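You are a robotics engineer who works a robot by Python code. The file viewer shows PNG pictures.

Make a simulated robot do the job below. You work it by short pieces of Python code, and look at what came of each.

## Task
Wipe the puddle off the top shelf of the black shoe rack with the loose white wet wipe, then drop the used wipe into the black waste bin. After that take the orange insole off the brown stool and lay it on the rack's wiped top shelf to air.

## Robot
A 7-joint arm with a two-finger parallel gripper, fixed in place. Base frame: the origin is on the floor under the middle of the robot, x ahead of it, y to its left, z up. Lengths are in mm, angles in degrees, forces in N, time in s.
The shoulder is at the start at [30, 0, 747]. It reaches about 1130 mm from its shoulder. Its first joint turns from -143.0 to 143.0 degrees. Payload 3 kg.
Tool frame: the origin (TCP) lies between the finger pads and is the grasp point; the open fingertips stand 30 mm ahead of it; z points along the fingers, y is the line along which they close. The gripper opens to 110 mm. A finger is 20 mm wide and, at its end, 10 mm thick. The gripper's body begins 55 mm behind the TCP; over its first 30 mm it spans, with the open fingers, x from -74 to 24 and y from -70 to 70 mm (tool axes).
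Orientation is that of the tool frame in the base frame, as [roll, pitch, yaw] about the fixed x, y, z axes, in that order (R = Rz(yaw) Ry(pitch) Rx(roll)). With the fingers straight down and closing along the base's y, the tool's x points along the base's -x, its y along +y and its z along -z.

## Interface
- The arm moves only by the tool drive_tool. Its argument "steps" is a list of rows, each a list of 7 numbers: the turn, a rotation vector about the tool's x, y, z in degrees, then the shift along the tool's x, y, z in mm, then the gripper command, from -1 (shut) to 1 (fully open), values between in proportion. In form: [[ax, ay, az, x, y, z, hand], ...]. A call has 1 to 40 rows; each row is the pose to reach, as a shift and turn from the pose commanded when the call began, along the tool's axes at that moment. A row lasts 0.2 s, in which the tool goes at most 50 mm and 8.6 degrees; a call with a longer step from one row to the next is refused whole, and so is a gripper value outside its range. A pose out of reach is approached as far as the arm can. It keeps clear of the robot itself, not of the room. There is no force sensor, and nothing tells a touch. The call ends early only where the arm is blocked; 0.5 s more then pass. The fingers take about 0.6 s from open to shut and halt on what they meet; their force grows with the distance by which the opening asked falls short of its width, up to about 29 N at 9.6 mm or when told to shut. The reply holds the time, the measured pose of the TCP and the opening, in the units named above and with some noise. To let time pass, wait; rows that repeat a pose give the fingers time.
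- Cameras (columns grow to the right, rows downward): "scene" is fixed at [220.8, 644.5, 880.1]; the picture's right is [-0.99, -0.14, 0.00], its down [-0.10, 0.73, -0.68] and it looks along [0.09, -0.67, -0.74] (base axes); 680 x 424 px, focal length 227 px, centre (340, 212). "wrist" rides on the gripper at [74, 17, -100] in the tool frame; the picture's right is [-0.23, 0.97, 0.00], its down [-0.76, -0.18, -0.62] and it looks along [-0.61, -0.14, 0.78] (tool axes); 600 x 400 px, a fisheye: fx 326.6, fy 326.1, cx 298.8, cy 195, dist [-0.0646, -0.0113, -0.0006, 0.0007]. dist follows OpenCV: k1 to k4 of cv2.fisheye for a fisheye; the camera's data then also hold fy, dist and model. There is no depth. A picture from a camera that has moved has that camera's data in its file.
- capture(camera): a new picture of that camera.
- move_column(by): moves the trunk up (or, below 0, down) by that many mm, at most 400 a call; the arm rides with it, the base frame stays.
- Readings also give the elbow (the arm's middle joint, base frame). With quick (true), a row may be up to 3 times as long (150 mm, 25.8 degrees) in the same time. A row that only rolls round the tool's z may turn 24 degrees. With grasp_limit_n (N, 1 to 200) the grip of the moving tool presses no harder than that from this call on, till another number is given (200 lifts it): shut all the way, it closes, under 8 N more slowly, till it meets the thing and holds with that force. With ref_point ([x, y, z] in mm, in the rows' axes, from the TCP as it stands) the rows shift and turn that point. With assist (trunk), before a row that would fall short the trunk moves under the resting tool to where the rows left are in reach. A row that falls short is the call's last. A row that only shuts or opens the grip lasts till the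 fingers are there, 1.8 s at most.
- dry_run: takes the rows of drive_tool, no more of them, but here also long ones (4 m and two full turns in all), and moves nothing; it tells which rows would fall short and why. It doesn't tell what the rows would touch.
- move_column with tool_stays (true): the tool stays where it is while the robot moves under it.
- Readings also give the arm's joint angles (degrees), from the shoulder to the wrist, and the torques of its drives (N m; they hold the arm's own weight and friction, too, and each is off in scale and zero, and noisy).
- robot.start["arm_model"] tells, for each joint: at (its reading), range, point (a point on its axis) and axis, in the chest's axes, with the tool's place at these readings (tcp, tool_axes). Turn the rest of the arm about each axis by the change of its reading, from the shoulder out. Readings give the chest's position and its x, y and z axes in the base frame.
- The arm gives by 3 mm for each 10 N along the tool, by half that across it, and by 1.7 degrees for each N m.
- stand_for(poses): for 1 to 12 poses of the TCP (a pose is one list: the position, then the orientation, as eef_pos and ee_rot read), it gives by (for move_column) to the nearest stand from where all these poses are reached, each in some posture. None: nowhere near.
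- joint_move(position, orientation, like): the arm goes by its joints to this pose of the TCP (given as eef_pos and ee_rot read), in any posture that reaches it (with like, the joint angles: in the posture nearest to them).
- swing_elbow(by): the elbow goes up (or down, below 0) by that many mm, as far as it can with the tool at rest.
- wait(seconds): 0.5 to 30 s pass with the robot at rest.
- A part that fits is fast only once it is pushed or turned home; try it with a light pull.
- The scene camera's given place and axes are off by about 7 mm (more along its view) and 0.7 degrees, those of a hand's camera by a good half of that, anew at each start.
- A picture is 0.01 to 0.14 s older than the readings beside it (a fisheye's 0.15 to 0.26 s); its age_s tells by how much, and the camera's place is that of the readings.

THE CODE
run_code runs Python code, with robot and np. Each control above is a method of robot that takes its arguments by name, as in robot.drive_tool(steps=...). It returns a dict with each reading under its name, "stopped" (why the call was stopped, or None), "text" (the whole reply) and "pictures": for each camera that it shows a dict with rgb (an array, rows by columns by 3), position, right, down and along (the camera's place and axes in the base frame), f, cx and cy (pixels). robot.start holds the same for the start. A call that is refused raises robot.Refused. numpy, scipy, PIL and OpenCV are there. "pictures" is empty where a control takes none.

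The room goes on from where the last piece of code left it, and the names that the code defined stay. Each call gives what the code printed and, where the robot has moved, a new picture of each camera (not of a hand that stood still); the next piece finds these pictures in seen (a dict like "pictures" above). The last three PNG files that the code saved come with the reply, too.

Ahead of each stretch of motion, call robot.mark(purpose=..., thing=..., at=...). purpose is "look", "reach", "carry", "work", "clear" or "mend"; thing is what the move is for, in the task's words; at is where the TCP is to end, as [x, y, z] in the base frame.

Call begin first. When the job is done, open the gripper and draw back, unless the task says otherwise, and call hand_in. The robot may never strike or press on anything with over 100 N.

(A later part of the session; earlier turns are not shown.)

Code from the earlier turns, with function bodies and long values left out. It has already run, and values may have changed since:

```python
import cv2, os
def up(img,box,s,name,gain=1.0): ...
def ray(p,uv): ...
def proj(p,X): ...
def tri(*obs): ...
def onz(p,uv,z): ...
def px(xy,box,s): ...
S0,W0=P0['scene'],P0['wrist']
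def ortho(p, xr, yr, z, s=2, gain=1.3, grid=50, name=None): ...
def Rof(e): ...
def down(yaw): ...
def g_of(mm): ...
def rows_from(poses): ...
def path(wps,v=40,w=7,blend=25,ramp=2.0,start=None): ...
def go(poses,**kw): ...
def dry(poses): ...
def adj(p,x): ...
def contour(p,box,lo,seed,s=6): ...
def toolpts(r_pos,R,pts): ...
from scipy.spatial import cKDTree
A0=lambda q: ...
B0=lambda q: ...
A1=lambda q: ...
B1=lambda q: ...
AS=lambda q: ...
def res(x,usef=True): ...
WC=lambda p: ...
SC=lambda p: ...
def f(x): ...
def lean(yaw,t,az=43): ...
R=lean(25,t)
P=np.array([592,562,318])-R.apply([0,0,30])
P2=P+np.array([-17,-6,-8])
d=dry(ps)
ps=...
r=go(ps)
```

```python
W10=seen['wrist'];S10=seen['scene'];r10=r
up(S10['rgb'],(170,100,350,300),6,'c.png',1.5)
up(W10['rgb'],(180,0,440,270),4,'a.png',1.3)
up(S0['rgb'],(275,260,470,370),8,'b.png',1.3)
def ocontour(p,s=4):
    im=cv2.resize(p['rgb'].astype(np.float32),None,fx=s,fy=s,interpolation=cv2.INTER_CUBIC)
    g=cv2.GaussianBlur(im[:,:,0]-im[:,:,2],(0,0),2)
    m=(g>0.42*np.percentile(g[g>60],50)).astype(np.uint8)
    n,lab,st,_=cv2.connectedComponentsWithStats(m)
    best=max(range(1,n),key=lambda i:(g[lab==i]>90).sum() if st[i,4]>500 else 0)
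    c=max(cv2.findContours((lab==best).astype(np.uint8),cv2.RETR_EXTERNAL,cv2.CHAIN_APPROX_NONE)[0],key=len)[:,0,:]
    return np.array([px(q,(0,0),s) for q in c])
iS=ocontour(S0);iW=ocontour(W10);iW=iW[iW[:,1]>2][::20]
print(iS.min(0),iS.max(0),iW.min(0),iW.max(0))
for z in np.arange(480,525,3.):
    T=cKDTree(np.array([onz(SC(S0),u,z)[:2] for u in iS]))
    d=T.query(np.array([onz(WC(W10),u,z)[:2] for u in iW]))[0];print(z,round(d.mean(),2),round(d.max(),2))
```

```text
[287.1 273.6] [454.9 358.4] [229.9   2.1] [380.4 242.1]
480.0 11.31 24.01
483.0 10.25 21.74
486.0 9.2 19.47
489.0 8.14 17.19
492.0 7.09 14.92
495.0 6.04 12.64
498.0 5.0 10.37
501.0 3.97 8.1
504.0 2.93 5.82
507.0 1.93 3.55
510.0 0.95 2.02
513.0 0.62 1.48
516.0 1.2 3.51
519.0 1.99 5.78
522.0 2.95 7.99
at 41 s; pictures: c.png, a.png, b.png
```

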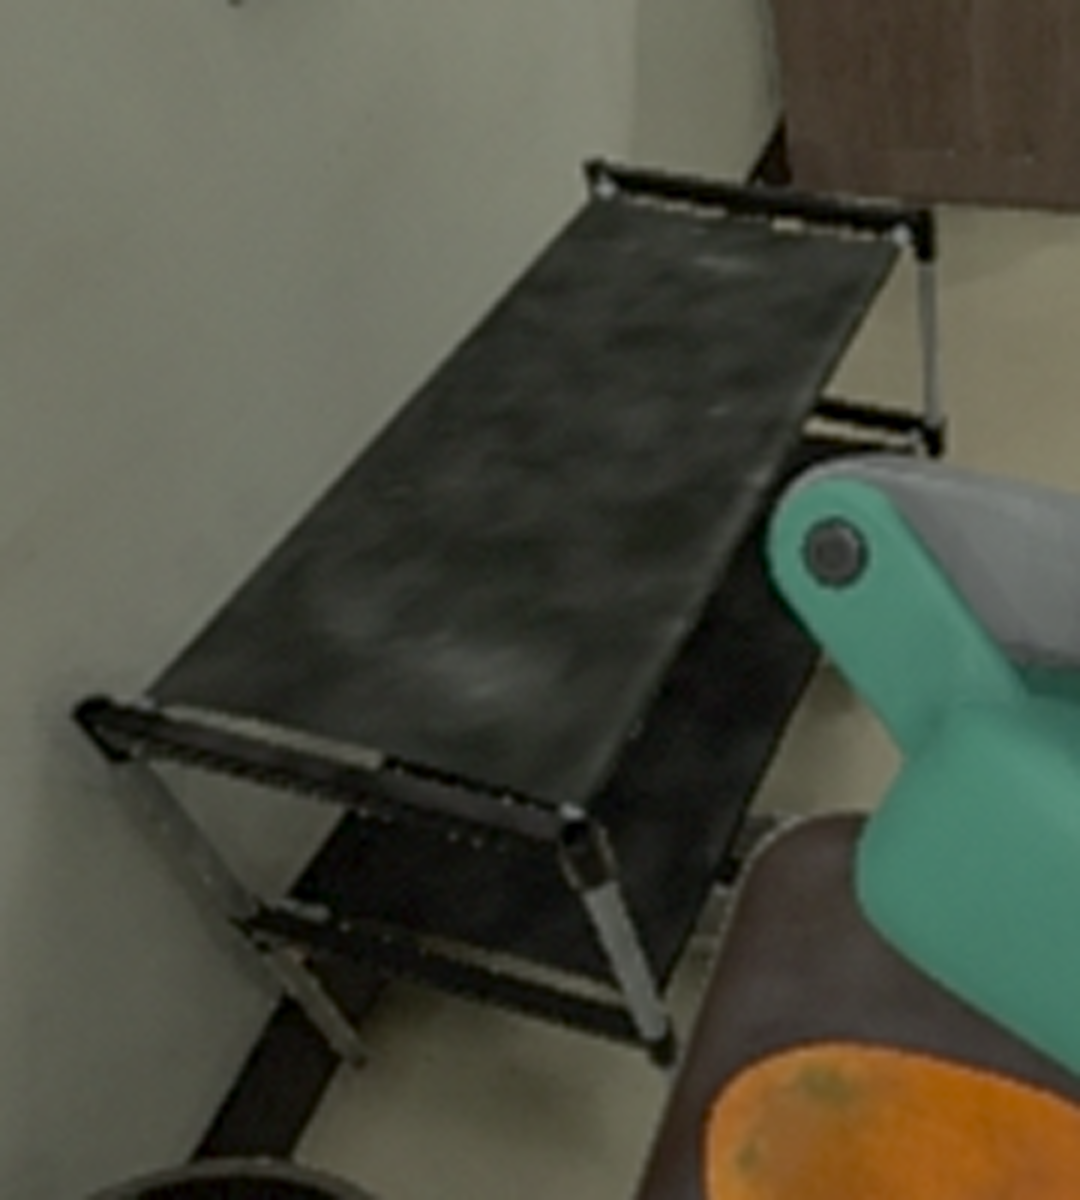

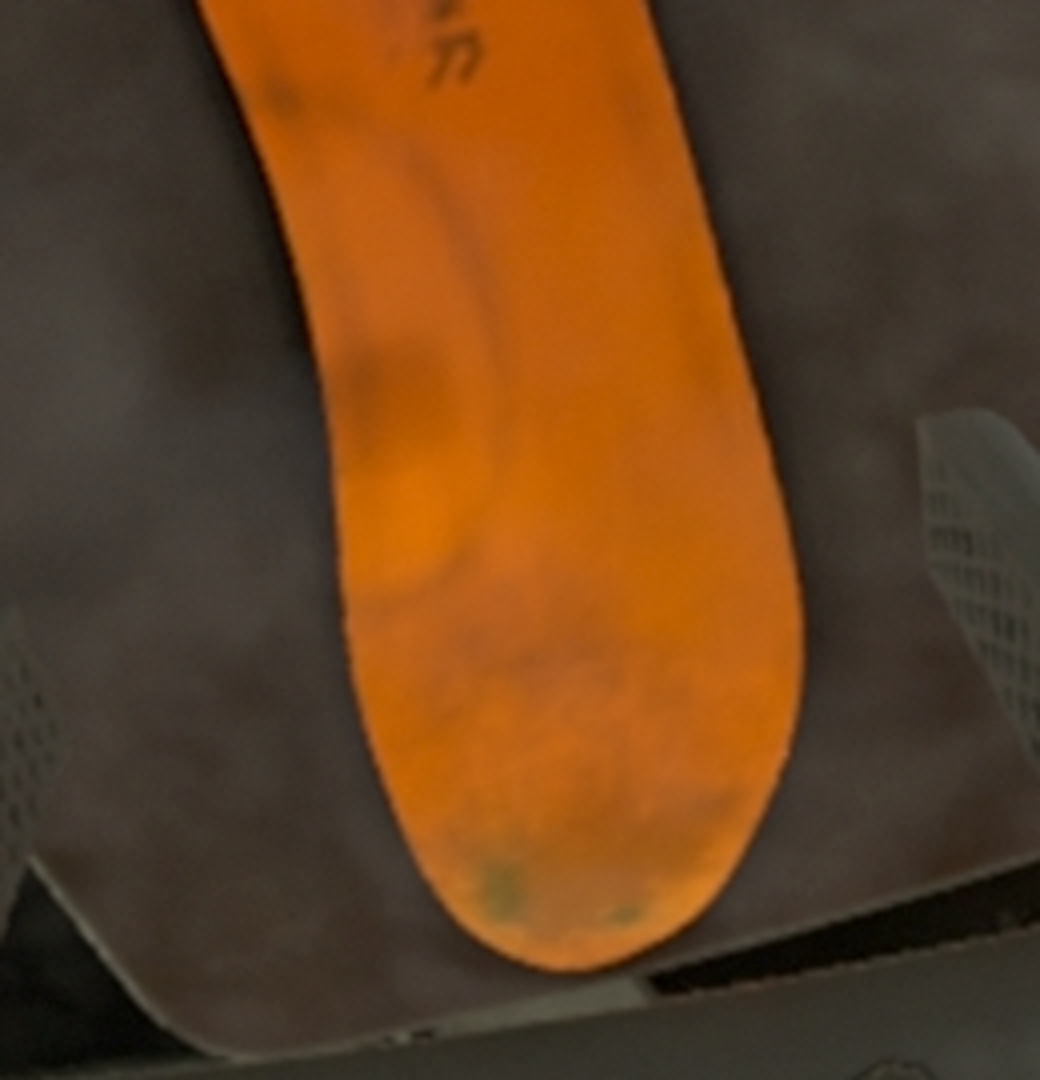

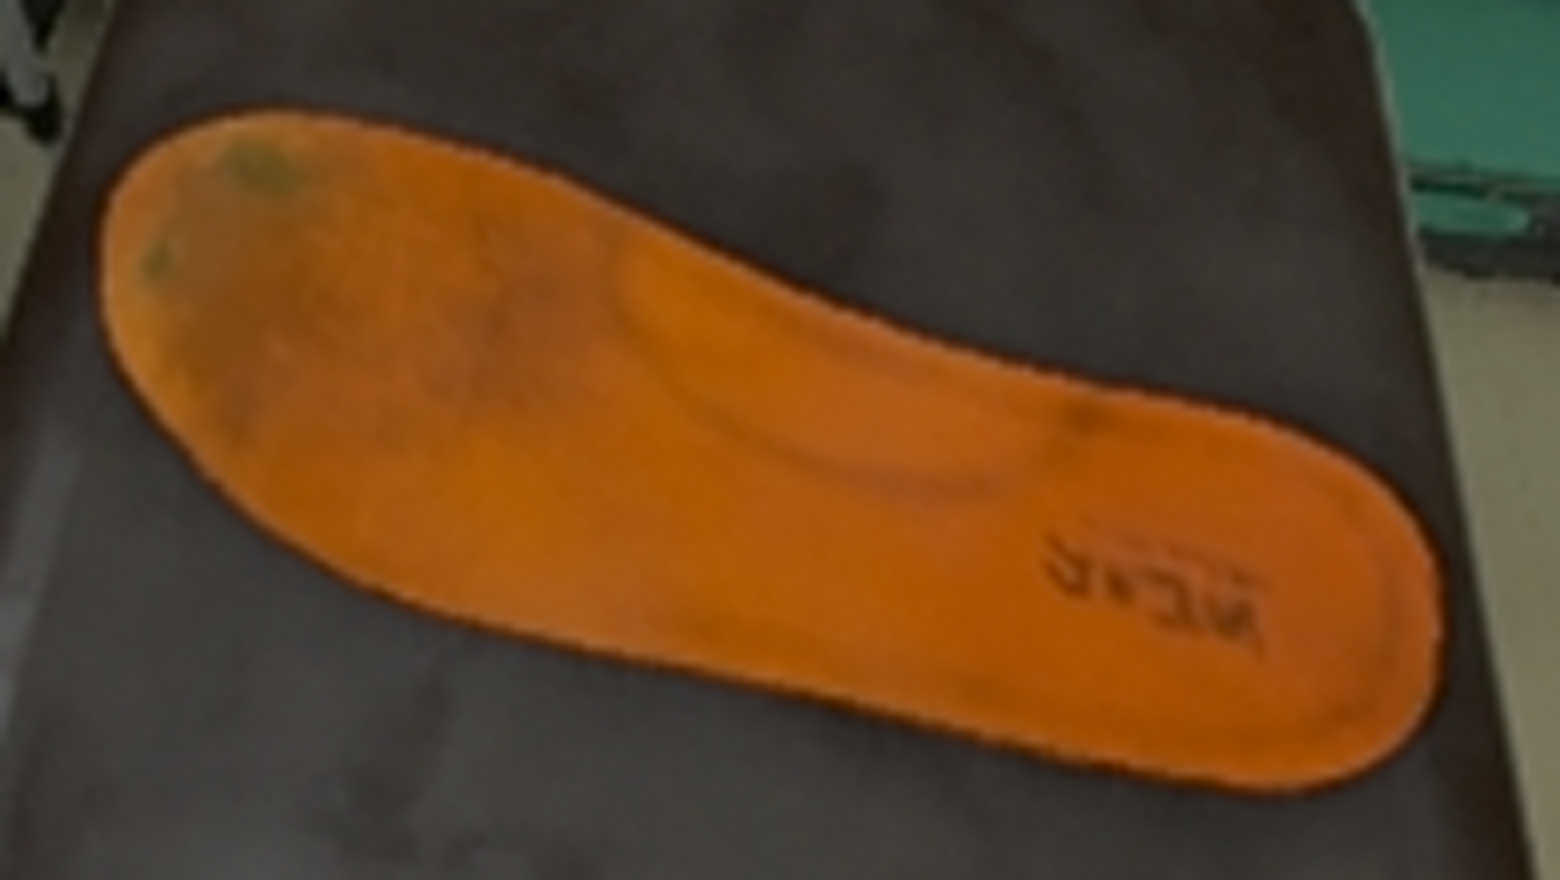

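```python
a=lambda q:px(q,(180,0),4); b=lambda q:px(q,(275,260),8)
for n,u,v in[('green big',(503,890),(258,166)),('green small',(627,914),(157,262)),('dark',(283,97),(1087,415)),('R',(455,58),(1075,568))]:
    print(n,*tri((WC(W10),a(u)),(SC(S0),b(v))))
def patch(p,xr,yr,z):
    xs=np.arange(xr[0],xr[1],1.);ys=np.arange(yr[0],yr[1],1.)
    X,Y=np.meshgrid(xs,ys,indexing='ij')
    uv=proj(p,np.stack([X.ravel(),Y.ravel(),np.full(X.size,z)],1)).astype(np.float32)
    g=cv2.remap(p['rgb'].astype(np.float32).mean(2),uv[:,0].reshape(X.shape),uv[:,1].reshape(X.shape),cv2.INTER_LINEAR)
    g=cv2.GaussianBlur(g,(0,0),2)-cv2.GaussianBlur(g,(0,0),9);g=g[5:-5,5:-5];return (g-g.mean())/g.std()
for xr,yr in[((115,200),(410,478)),((115,215),(572,630)),((200,300),(415,455))]:
    zs=np.arange(495,520,1.);cc=[(patch(WC(W10),xr,yr,z)*patch(SC(S0),xr,yr,z)).mean() for z in zs]
    print(xr,yr,zs[np.argmax(cc)],round(max(cc),2),np.round(np.array(cc)*100).astype(int))
O=np.array([onz(SC(S0),u,512)[:2] for u in iS]);OW=np.array([onz(WC(W10),u,512)[:2] for u in ocontour(W10)])
M=cv2.moments(O.astype(np.float32));print('centroid',M['m10']/M['m00'],M['m01']/M['m00'],'ext',O.min(0),O.max(0))
for x in range(130,240,10):
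    q=O[abs(O[:,0]-x)<.7][:,1];w=OW[abs(OW[:,0]-x)<.7][:,1];print(x,np.array([q.min(),q.max(),w.min(),w.max(),w.max()-w.min(),(w.max()+w.min())/2]))
ortho(WC(W10),(60,380),(370,660),506,3,gain=1.6,name='a.png');ortho(SC(S0),(60,380),(370,660),506,3,gain=1.6,name='b.png');
```

```text
green big [300.4 477.  509.3] [0.9 0.9]
green small [315.4 501.2 511.2] [0.7 0.7]
dark [128.5 504.9 513. ] [0.5 0.5]
R [132.6 532.4 512.8] [0. 0.]
(115, 200) (410, 478) 504.0 0.47 [40 42 43 45 45 46 46 47 47 47 47 47 47 46 46 45 45 44 43 42 40 39 37 35
 33]
(115, 215) (572, 630) 519.0 0.14 [ 1  0  0  0  0  0  0  0  1  1  1  2  3  4  4  6  7  8  9 10 11 12 13 13
 14]
(200, 300) (415, 455) 503.0 0.71 [51 55 58 61 64 66 69 70 71 71 70 68 65 62 58 53 48 43 37 32 28 23 20 17
 14]
centroid 203.17696523642482 517.987642448991 ext [ 66.3 463.8] [329.  563.8]
130 [496.9 563.3 498.2 556.3  58.2 527.2]
140 [495.8 563.1 497.3 563.1  65.8 530.2]
150 [494.5 562.5 495.9 562.5  66.6 529.2]
160 [493.  561.7 494.4 561.6  67.3 528. ]
170 [490.7 560.9 492.1 561.   68.8 526.5]
180 [488.1 560.1 490.  560.3  70.4 525.1]
190 [485.4 559.9 486.7 559.8  73.1 523.2]
200 [482.2 559.3 482.9 559.4  76.5 521.2]
210 [478.6 559.  479.1 559.   79.8 519.1]
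220 [475.6 558.7 475.9 558.6  82.7 517.2]
230 [472.2 558.1 472.4 558.3  85.9 515.3]
at 41 s; pictures: a.png, b.png
```

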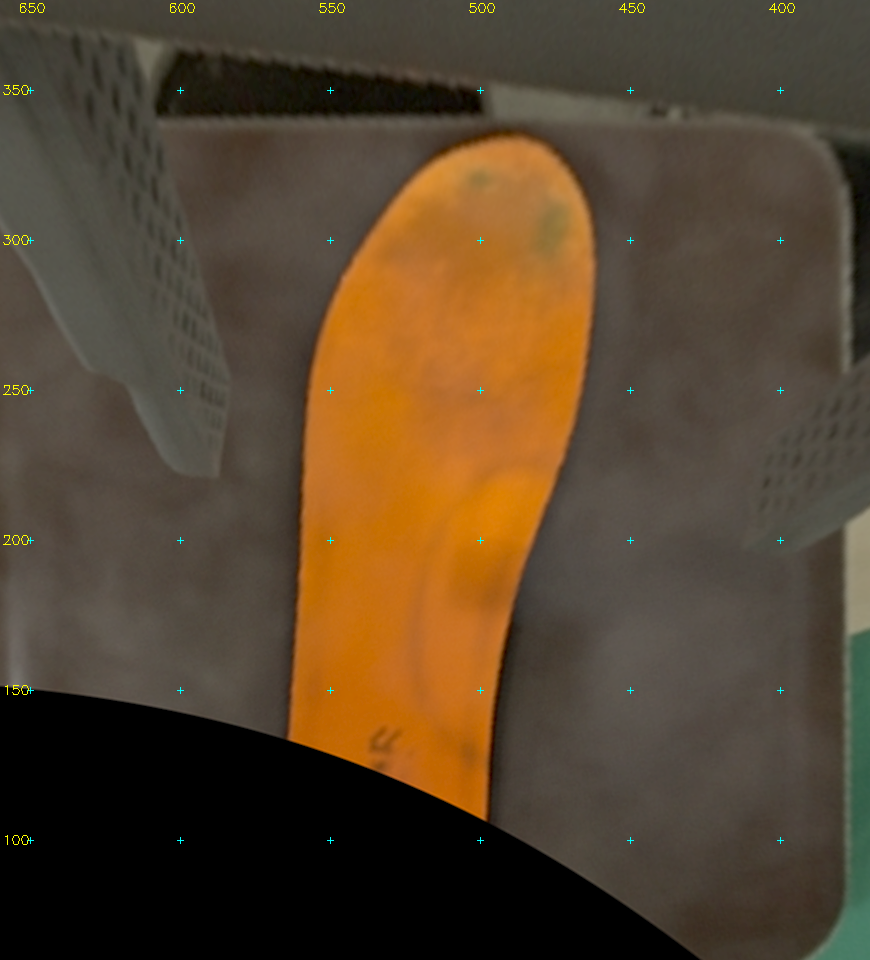

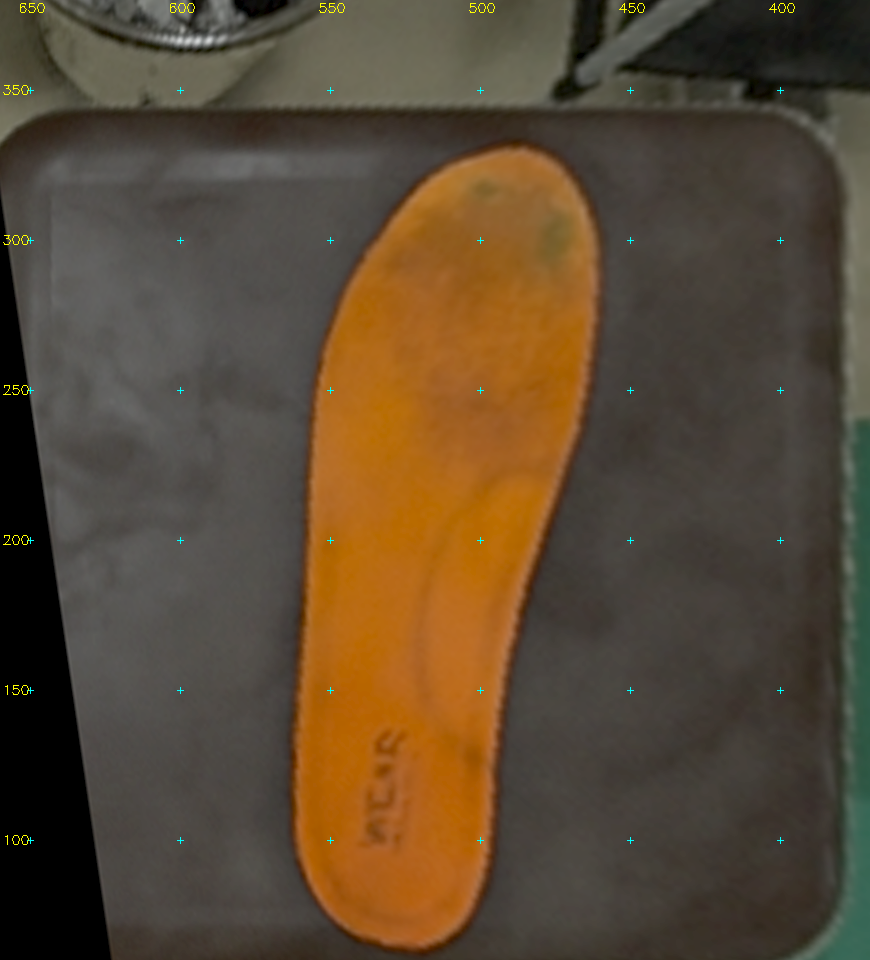

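```python
robot.mark(purpose='reach',thing='orange insole',at=[186,524,535])
r=go(path([((186,524.5,565),down(-9),g_of(93)),((186,524.5,535),down(-9),g_of(92))],v=22,blend=15,ramp=2.5))
W11=robot.capture(camera='wrist')['pictures']['wrist'];r11=r
up(W11['rgb'],(130,0,480,270),4,'a.png',1.6)
```

```text
t 42.8 pos [184.2, 524.8, 536.1] rot [-179.9, -0.1, 170.9] open 92.0 err [-1.8  0.3  1.1] stopped None
   q [-66.2, 20.4, -8.3, 23.0, 17.4, 9.1, 74.2] tq [1.3, -18.12, 2.8, -0.34, 0.01, 0.09, -0.21] elbow [147.4, 438.0, 993.3] chest [0.2, -0.9, 829.1]
at 43 s; pictures: scene, wrist, a.png
```

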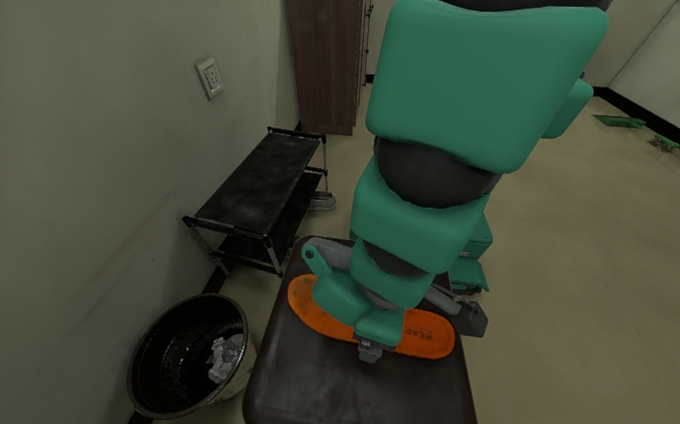

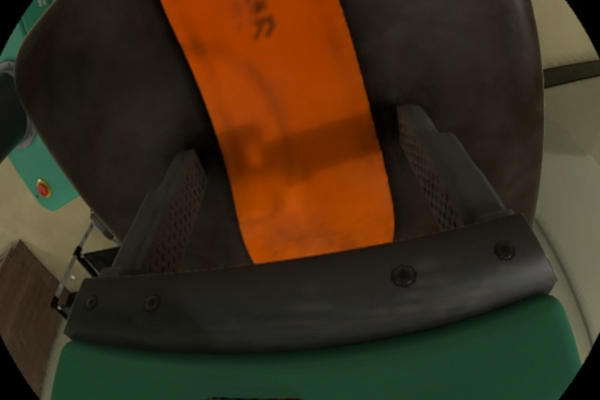

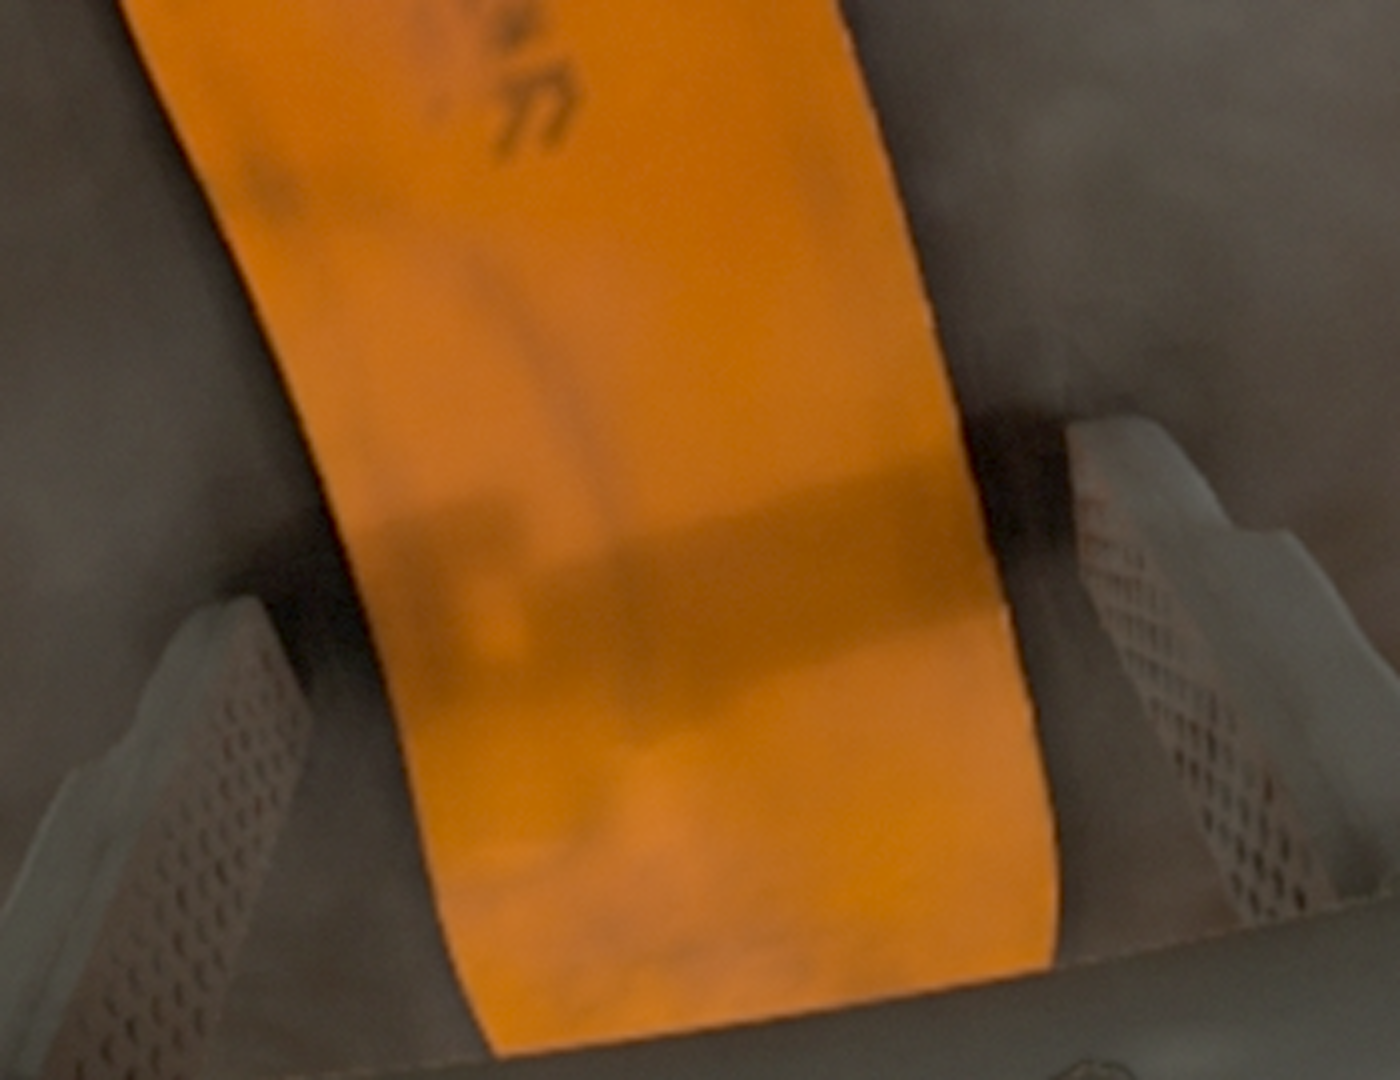

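```python
for xr,yr in[((115,165),(420,485)),((140,170),(572,630))]:
    zs=np.arange(495,520,1.)
    for A,B in((WC(W11),SC(S0)),(WC(W11),WC(W10))):
        cc=[(patch(A,xr,yr,z)*patch(B,xr,yr,z)).mean() for z in zs]
        print(xr,yr,zs[np.argmax(cc)],round(max(cc),2))
i11=ocontour(W11);i11=i11[(i11[:,1]>2)&(i11[:,1]<230)][::12]
L=i11[i11[:,0]<290];Rr=i11[i11[:,0]>290]
for z in np.arange(503,520,1.):
    T=cKDTree(np.array([onz(SC(S0),u,z)[:2] for u in iS]));T2=cKDTree(np.array([onz(WC(W10),u,z)[:2] for u in ocontour(W10)[::2]]))
    print(z,[round(TT.query(np.array([onz(WC(W11),u,z)[:2] for u in E]))[0].mean(),2) for TT in(T,T2) for E in(L,Rr)])
c=lambda q:px(q,(130,0),4)
print(tri((WC(W11),c((272,187))),(WC(W10),a((283,97))),(SC(S0),b((1087,415)))))
print(tri((WC(W11),c((540,115))),(WC(W10),a((455,58))),(SC(S0),b((1075,568)))))
```

```text
(115, 165) (420, 485) 497.0 0.63
(115, 165) (420, 485) 495.0 0.43
(140, 170) (572, 630) 495.0 0.2
(140, 170) (572, 630) 495.0 0.68
503.0 [np.float64(5.17), np.float64(4.16), np.float64(2.06), np.float64(1.18)]
504.0 [np.float64(5.12), np.float64(3.84), np.float64(2.22), np.float64(1.18)]
505.0 [np.float64(5.07), np.float64(3.51), np.float64(2.39), np.float64(1.18)]
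506.0 [np.float64(5.02), np.float64(3.18), np.float64(2.57), np.float64(1.18)]
507.0 [np.float64(4.98), np.float64(2.86), np.float64(2.73), np.float64(1.19)]
508.0 [np.float64(4.93), np.float64(2.54), np.float64(2.9), np.float64(1.2)]
509.0 [np.float64(4.89), np.float64(2.21), np.float64(3.07), np.float64(1.2)]
510.0 [np.float64(4.84), np.float64(1.89), np.float64(3.24), np.float64(1.21)]
511.0 [np.float64(4.8), np.float64(1.57), np.float64(3.41), np.float64(1.21)]
512.0 [np.float64(4.75), np.float64(1.26), np.float64(3.57), np.float64(1.21)]
513.0 [np.float64(4.71), np.float64(0.94), np.float64(3.73), np.float64(1.22)]
514.0 [np.float64(4.67), np.float64(0.65), np.float64(3.9), np.float64(1.22)]
515.0 [np.float64(4.62), np.float64(0.42), np.float64(4.06), np.float64(1.23)]
516.0 [np.float64(4.59), np.float64(0.25), np.float64(4.23), np.float64(1.24)]
517.0 [np.float64(4.54), np.float64(0.35), np.float64(4.39), np.float64(1.24)]
518.0 [np.float64(4.5), np.float64(0.6), np.float64(4.55), np.float64(1.24)]
519.0 [np.float64(4.46), np.float64(0.9), np.float64(4.71), np.float64(1.24)]
(array([128.1, 505. , 508.7]), array([2.5, 0.6, 2.1]))
(array([132.6, 533.5, 513. ]), array([2., 1., 1.]))
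at 43 s; pictures: none, as the robot has not moved
```

```python
i10=ocontour(W10);i10=i10[i10[:,1]>1]
def dist(Q,T): return T.query(Q)[0]
for nm,cam,cont in(('S',SC(S0),iS),('W10',WC(W10),i10)):
    for z in np.arange(496,520,3.):
        T=cKDTree(np.array([onz(cam,u,z)[:2] for u in cont]));Q=np.array([onz(WC(W11),u,z)[:2] for u in i11])
        best=min((np.sqrt((dist(Q+[dx,dy],T)**2).mean()),dx,dy) for dx in np.arange(-8,8.1,1) for dy in np.arange(-6,6,.25))
        print(nm,z,np.round(best,2))
ortho(WC(W11),(100,300),(400,640),508,4,gain=1.8,name='a.png');ortho(WC(W10),(100,300),(400,640),508,4,gain=1.8,name='b.png');
print(W11['position'],W10['position'],r11['eef_pos'],r10['eef_pos'])
```

```text
S 496.0 [ 0.8 -2.  -6. ]
S 499.0 [ 0.4 -4.  -5. ]
S 502.0 [ 0.3 -6.  -4.2]
S 505.0 [ 0.6 -8.  -3.5]
S 508.0 [ 0.9 -8.  -3. ]
S 511.0 [ 1.3 -8.  -2.2]
S 514.0 [ 1.7 -8.  -1.8]
S 517.0 [ 2.1 -8.  -1.2]
W10 496.0 [ 0.7  4.  -1.5]
W10 499.0 [ 0.7  3.  -1.8]
W10 502.0 [ 0.8  2.  -1.8]
W10 505.0 [ 0.9  2.  -2. ]
W10 508.0 [ 1.1  1.  -2.2]
W10 511.0 [ 1.3  1.  -2.5]
W10 514.0 [ 1.6  0.  -2.8]
W10 517.0 [ 1.8  0.  -3. ]
[115.8 554.3 635.4] [109.6 544.7 720.4] [184.2, 524.8, 536.1] [179.6, 516.3, 619.9]
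at 43 s; pictures: a.png, b.png
```

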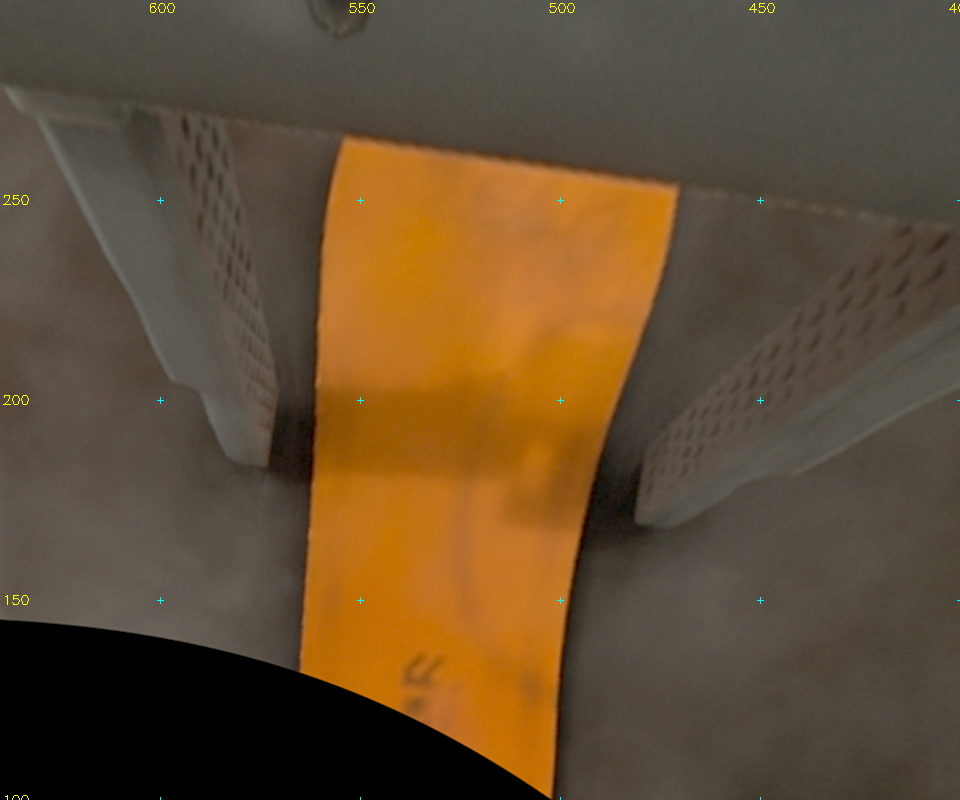

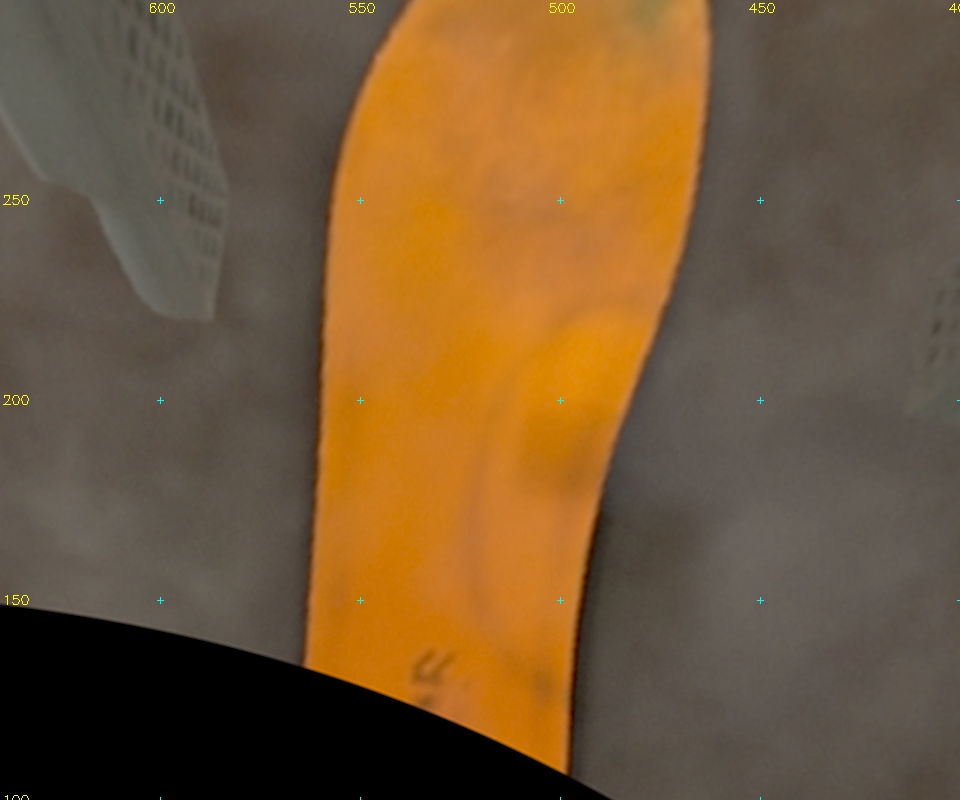

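```python
for z in(531.5,528,524.5):
    p=np.array([186,524.5,z]);r=go([(p,down(-9),g_of(92))])
    if r['eef_pos'][2]-z>2.4: break
```

```text
t 43.3 pos [184.2, 526.2, 532.4] rot [-179.9, -0.1, 170.9] open 92.0 err [-1.8  1.7  0.9] stopped None
   q [-66.3, 20.5, -8.3, 22.9, 17.4, 8.9, 74.2] tq [0.93, -18.3, 2.64, -0.71, -0.11, 0.07, -0.2] elbow [144.2, 439.3, 988.1] chest [0.2, -0.9, 829.1]
t 43.9 pos [183.8, 524.8, 529.7] rot [-180.0, -0.1, 171.0] open 92.0 err [-2.2  0.3  1.7] stopped None
   q [-66.4, 20.6, -8.2, 23.0, 17.5, 8.8, 74.0] tq [1.56, -15.87, 1.39, 0.66, 0.0, 0.06, -0.1] elbow [144.8, 439.8, 986.4] chest [0.2, -1.0, 829.1]
t 44.3 pos [183.8, 524.8, 529.7] rot [-180.0, -0.1, 171.0] open 91.9 err [-2.2  0.3  5.2] stopped None
   q [-66.3, 20.6, -8.2, 23.0, 17.5, 8.8, 74.1] tq [1.79, -4.87, 1.5, 1.48, -0.04, -1.06, -0.13] elbow [145.9, 438.3, 984.1] chest [0.1, -1.2, 829.3]
at 44 s; pictures: scene, wrist
```

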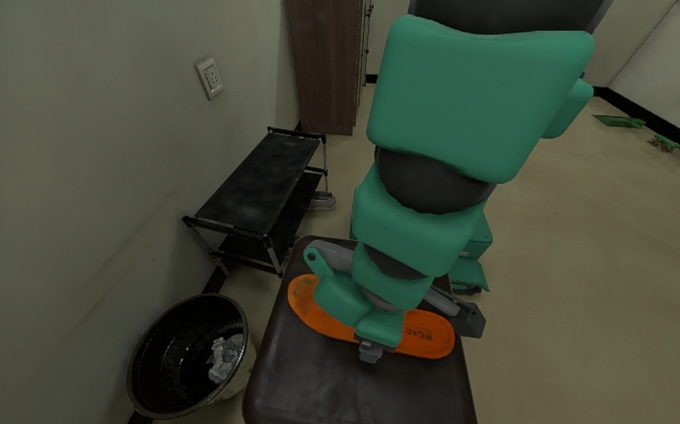

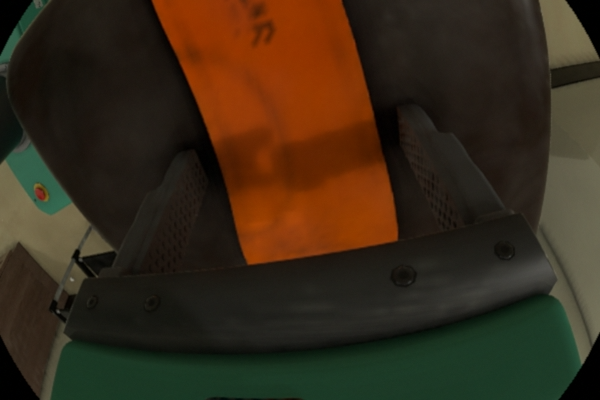

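```python
p=np.array([185,525,529.8])
r=go([(p,down(-9),g_of(92)),(p,down(-9),g_of(86)),(p,down(-9),-1),(p,down(-9),-1)],grasp_limit_n=12)
W12=robot.capture(camera='wrist')['pictures']['wrist']
up(W12['rgb'],(130,0,480,270),4,'a.png',1.6)
```

```text
t 46.8 pos [183.2, 524.5, 532.3] rot [-179.8, -0.1, 171.0] open 62.7 err [-1.8 -0.5  2.5] stopped None
   q [-66.3, 20.5, -8.4, 22.9, 17.7, 9.0, 74.3] tq [1.69, -16.44, 2.78, -0.24, -0.07, -0.59, -0.13] elbow [144.0, 441.5, 992.3] chest [0.2, -1.0, 829.1]
at 47 s; pictures: scene, wrist, a.png
```

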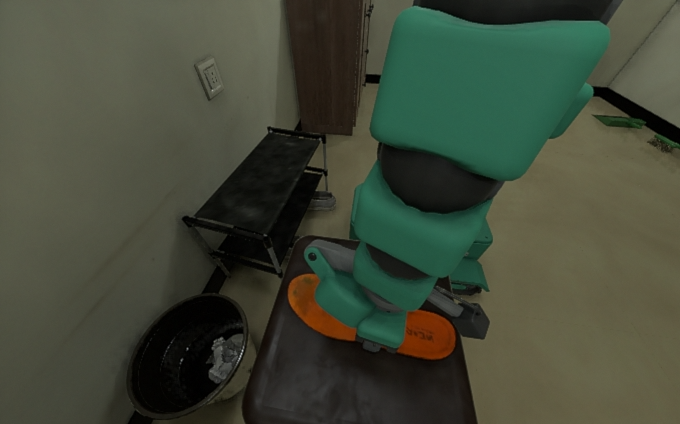

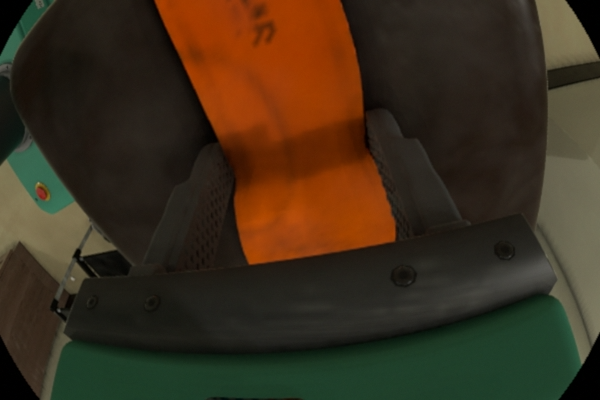

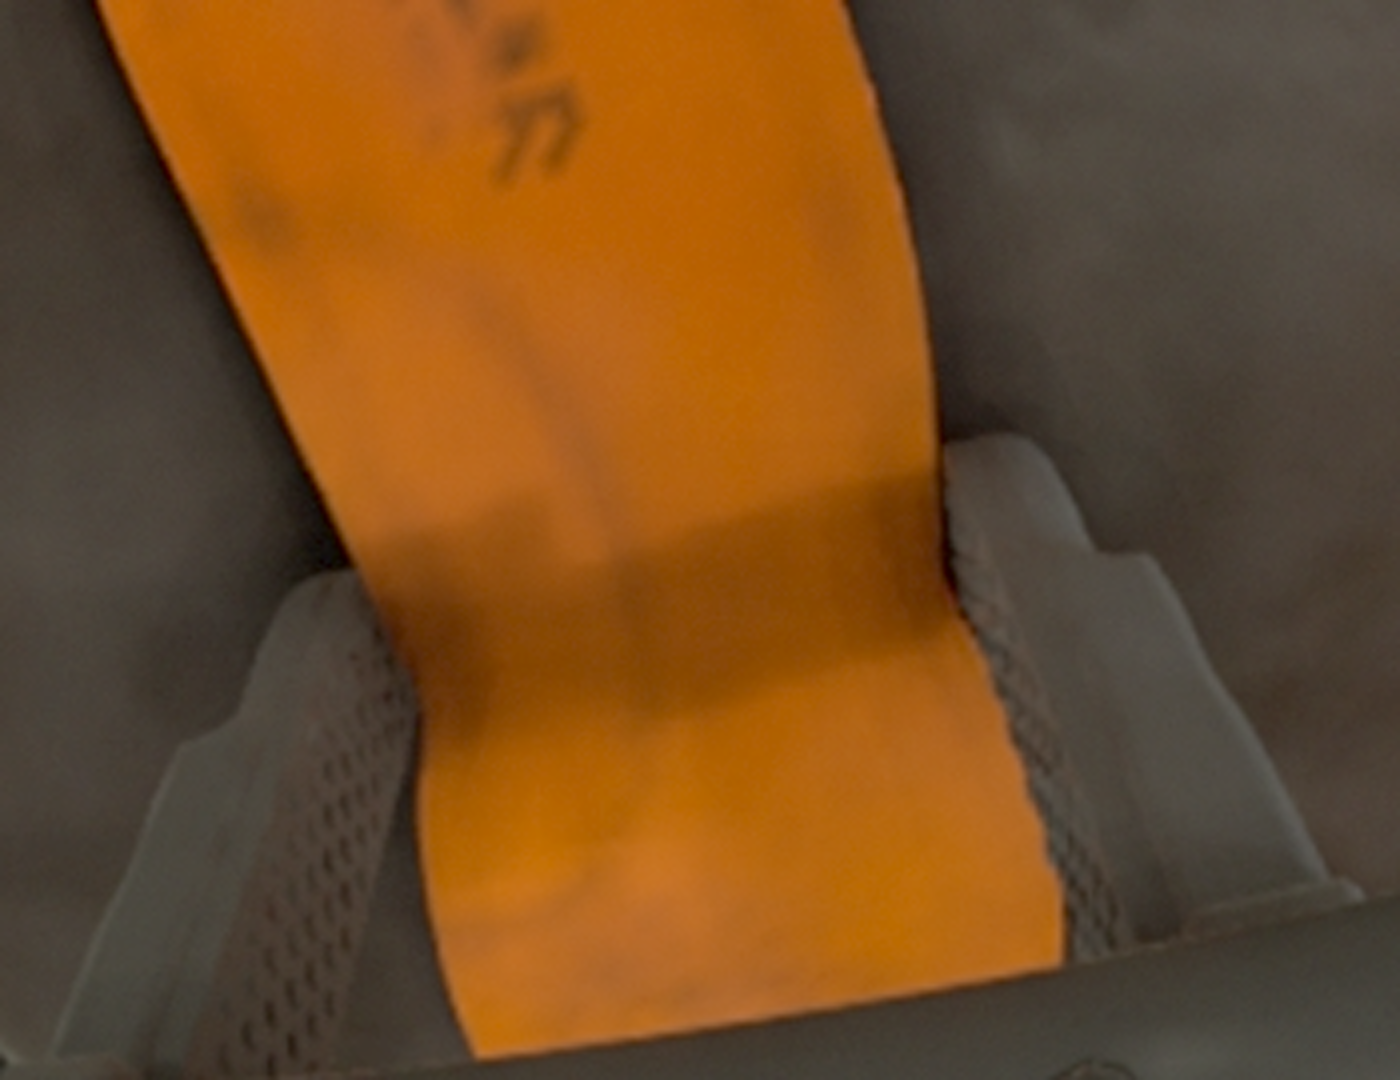

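```python
robot.mark(purpose='carry',thing='orange insole',at=[188,522,590])
r=go(path([((188,522,590),down(-9),-1)],v=14,ramp=2.5))
W13=robot.capture(camera='wrist')['pictures']['wrist'];S13=robot.capture(camera='scene')['pictures']['scene'];r13=r
up(W13['rgb'],(130,0,480,270),4,'a.png',1.6)
up(S13['rgb'],(255,230,500,400),6,'b.png',1.5)
```

```text
t 49.4 pos [187.5, 522.7, 592.4] rot [-180.0, -0.1, 171.0] open 20.9 err [-0.5  0.7  2.4] stopped None
   q [-68.0, 18.1, -6.2, 23.8, 14.3, 10.3, 74.8] tq [1.48, -17.81, 2.38, -0.9, -0.07, -0.02, -0.12] elbow [141.9, 423.8, 1043.7] chest [1.9, 0.5, 832.3]
at 50 s; pictures: scene, wrist, a.png, b.png
```

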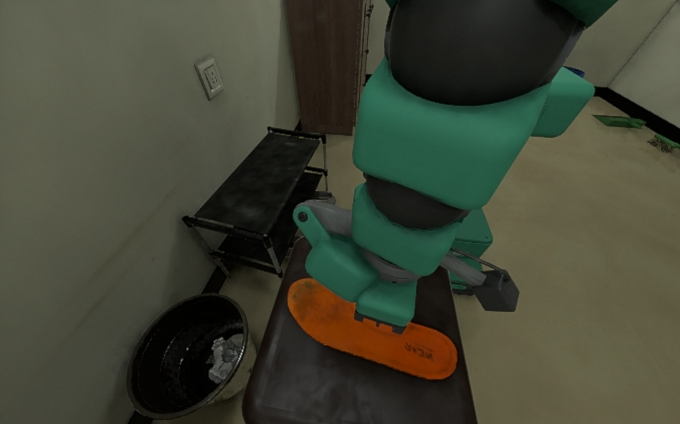

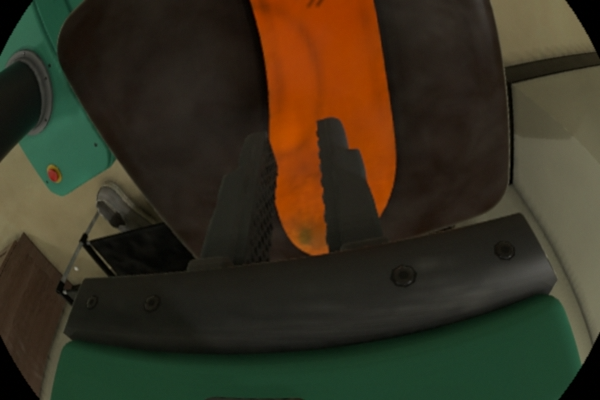

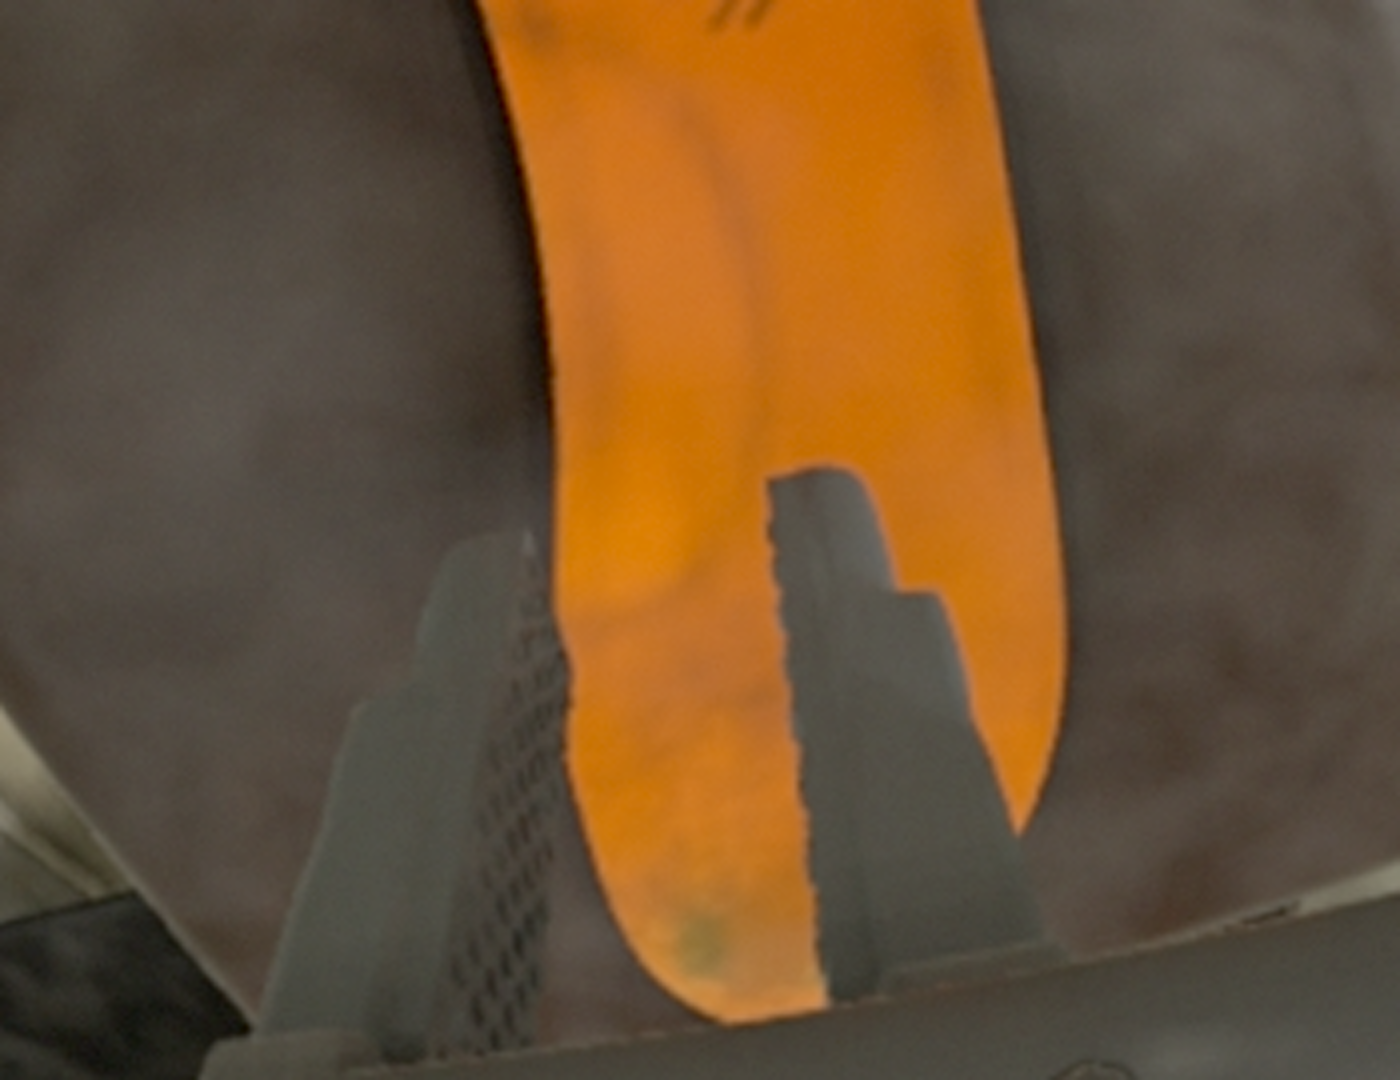

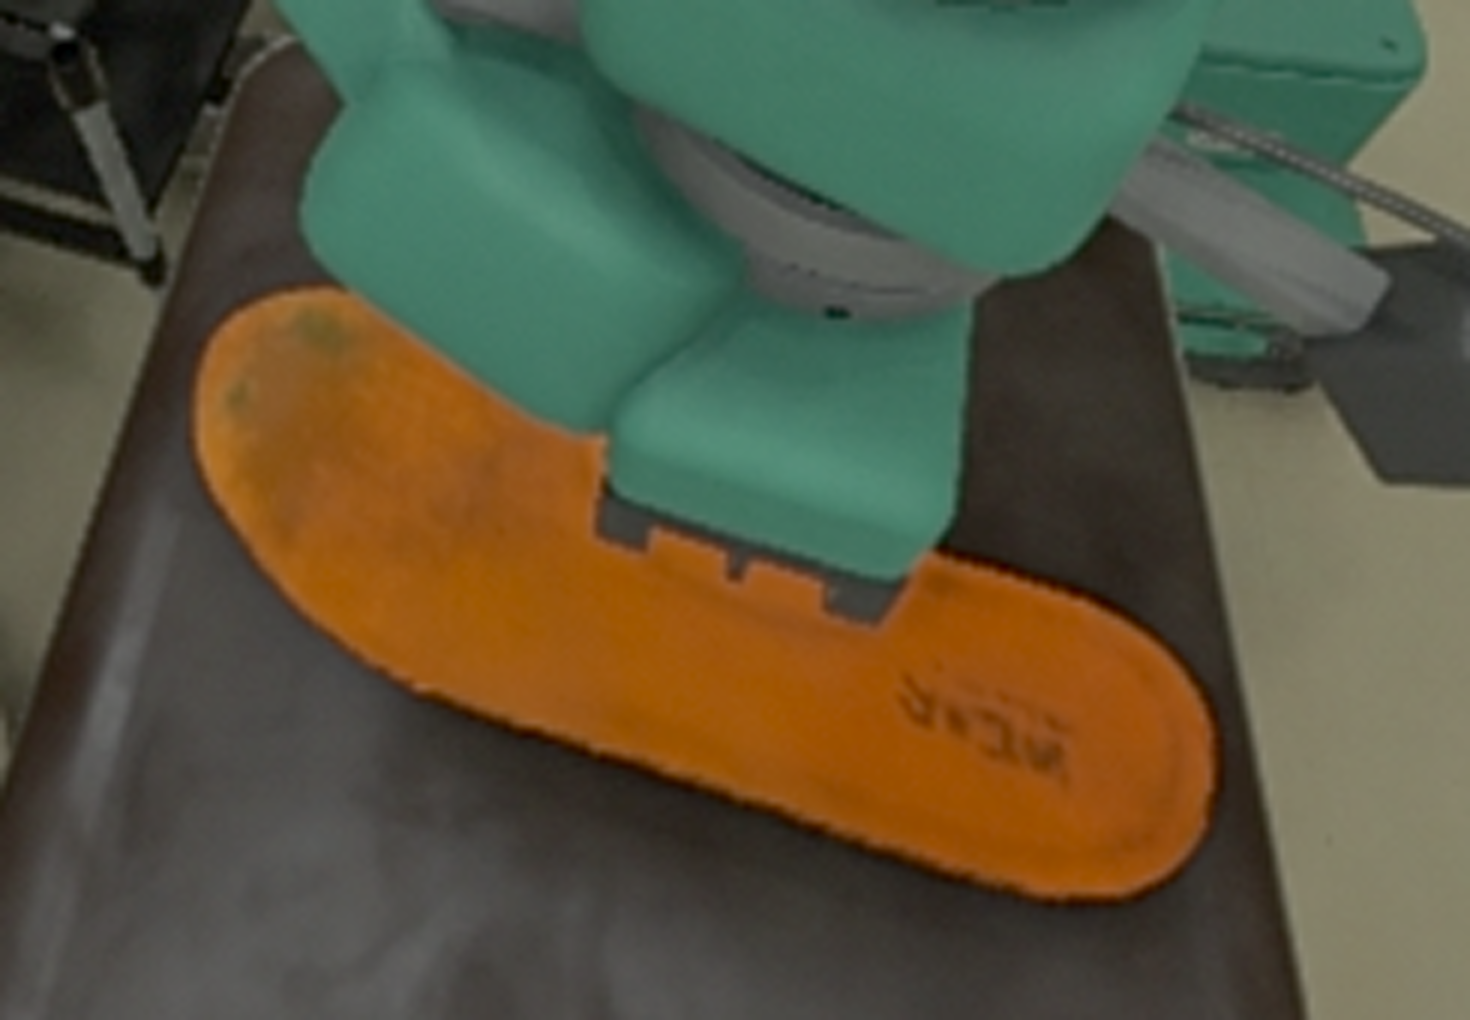

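```python
rr=robot.capture(camera='wrist');print(rr['text']);W14=rr['pictures']['wrist']
print(r13['text'])
S14=robot.capture(camera='scene')['pictures']['scene']
ortho(WC(W14),(60,380),(400,660),506,3,gain=1.6,name='a.png');ortho(SC(S14),(40,380),(400,660),506,3,gain=1.6,name='b.png');
up(W14['rgb'],(0,0,600,400),2,'c.png',1.6)
```

```text
taken
time_s: 49.4
eef_pos: [187.5, 522.7, 592.4]
ee_rot: [-180.0, -0.1, 171.0]
opening: 20.9
joint angles: [-68.0, 18.1, -6.2, 23.8, 14.3, 10.3, 74.8]
joint torques: [1.48, -17.81, 2.38, -0.9, -0.07, -0.02, -0.12]
elbow: [141.9, 423.8, 1043.7]
joints allow a turn about the tool's z of: [110.0, -270.0]
trunk travel left (down, up): [-125.0, 365.0]
chest position: [1.9, 0.5, 832.3]
chest axes: [[1.0, 0.0, -0.0003], [0.0, 1.0, -0.0001], [0.0003, 0.0001, 1.0]]
at 50 s; pictures: a.png, b.png, c.png
```

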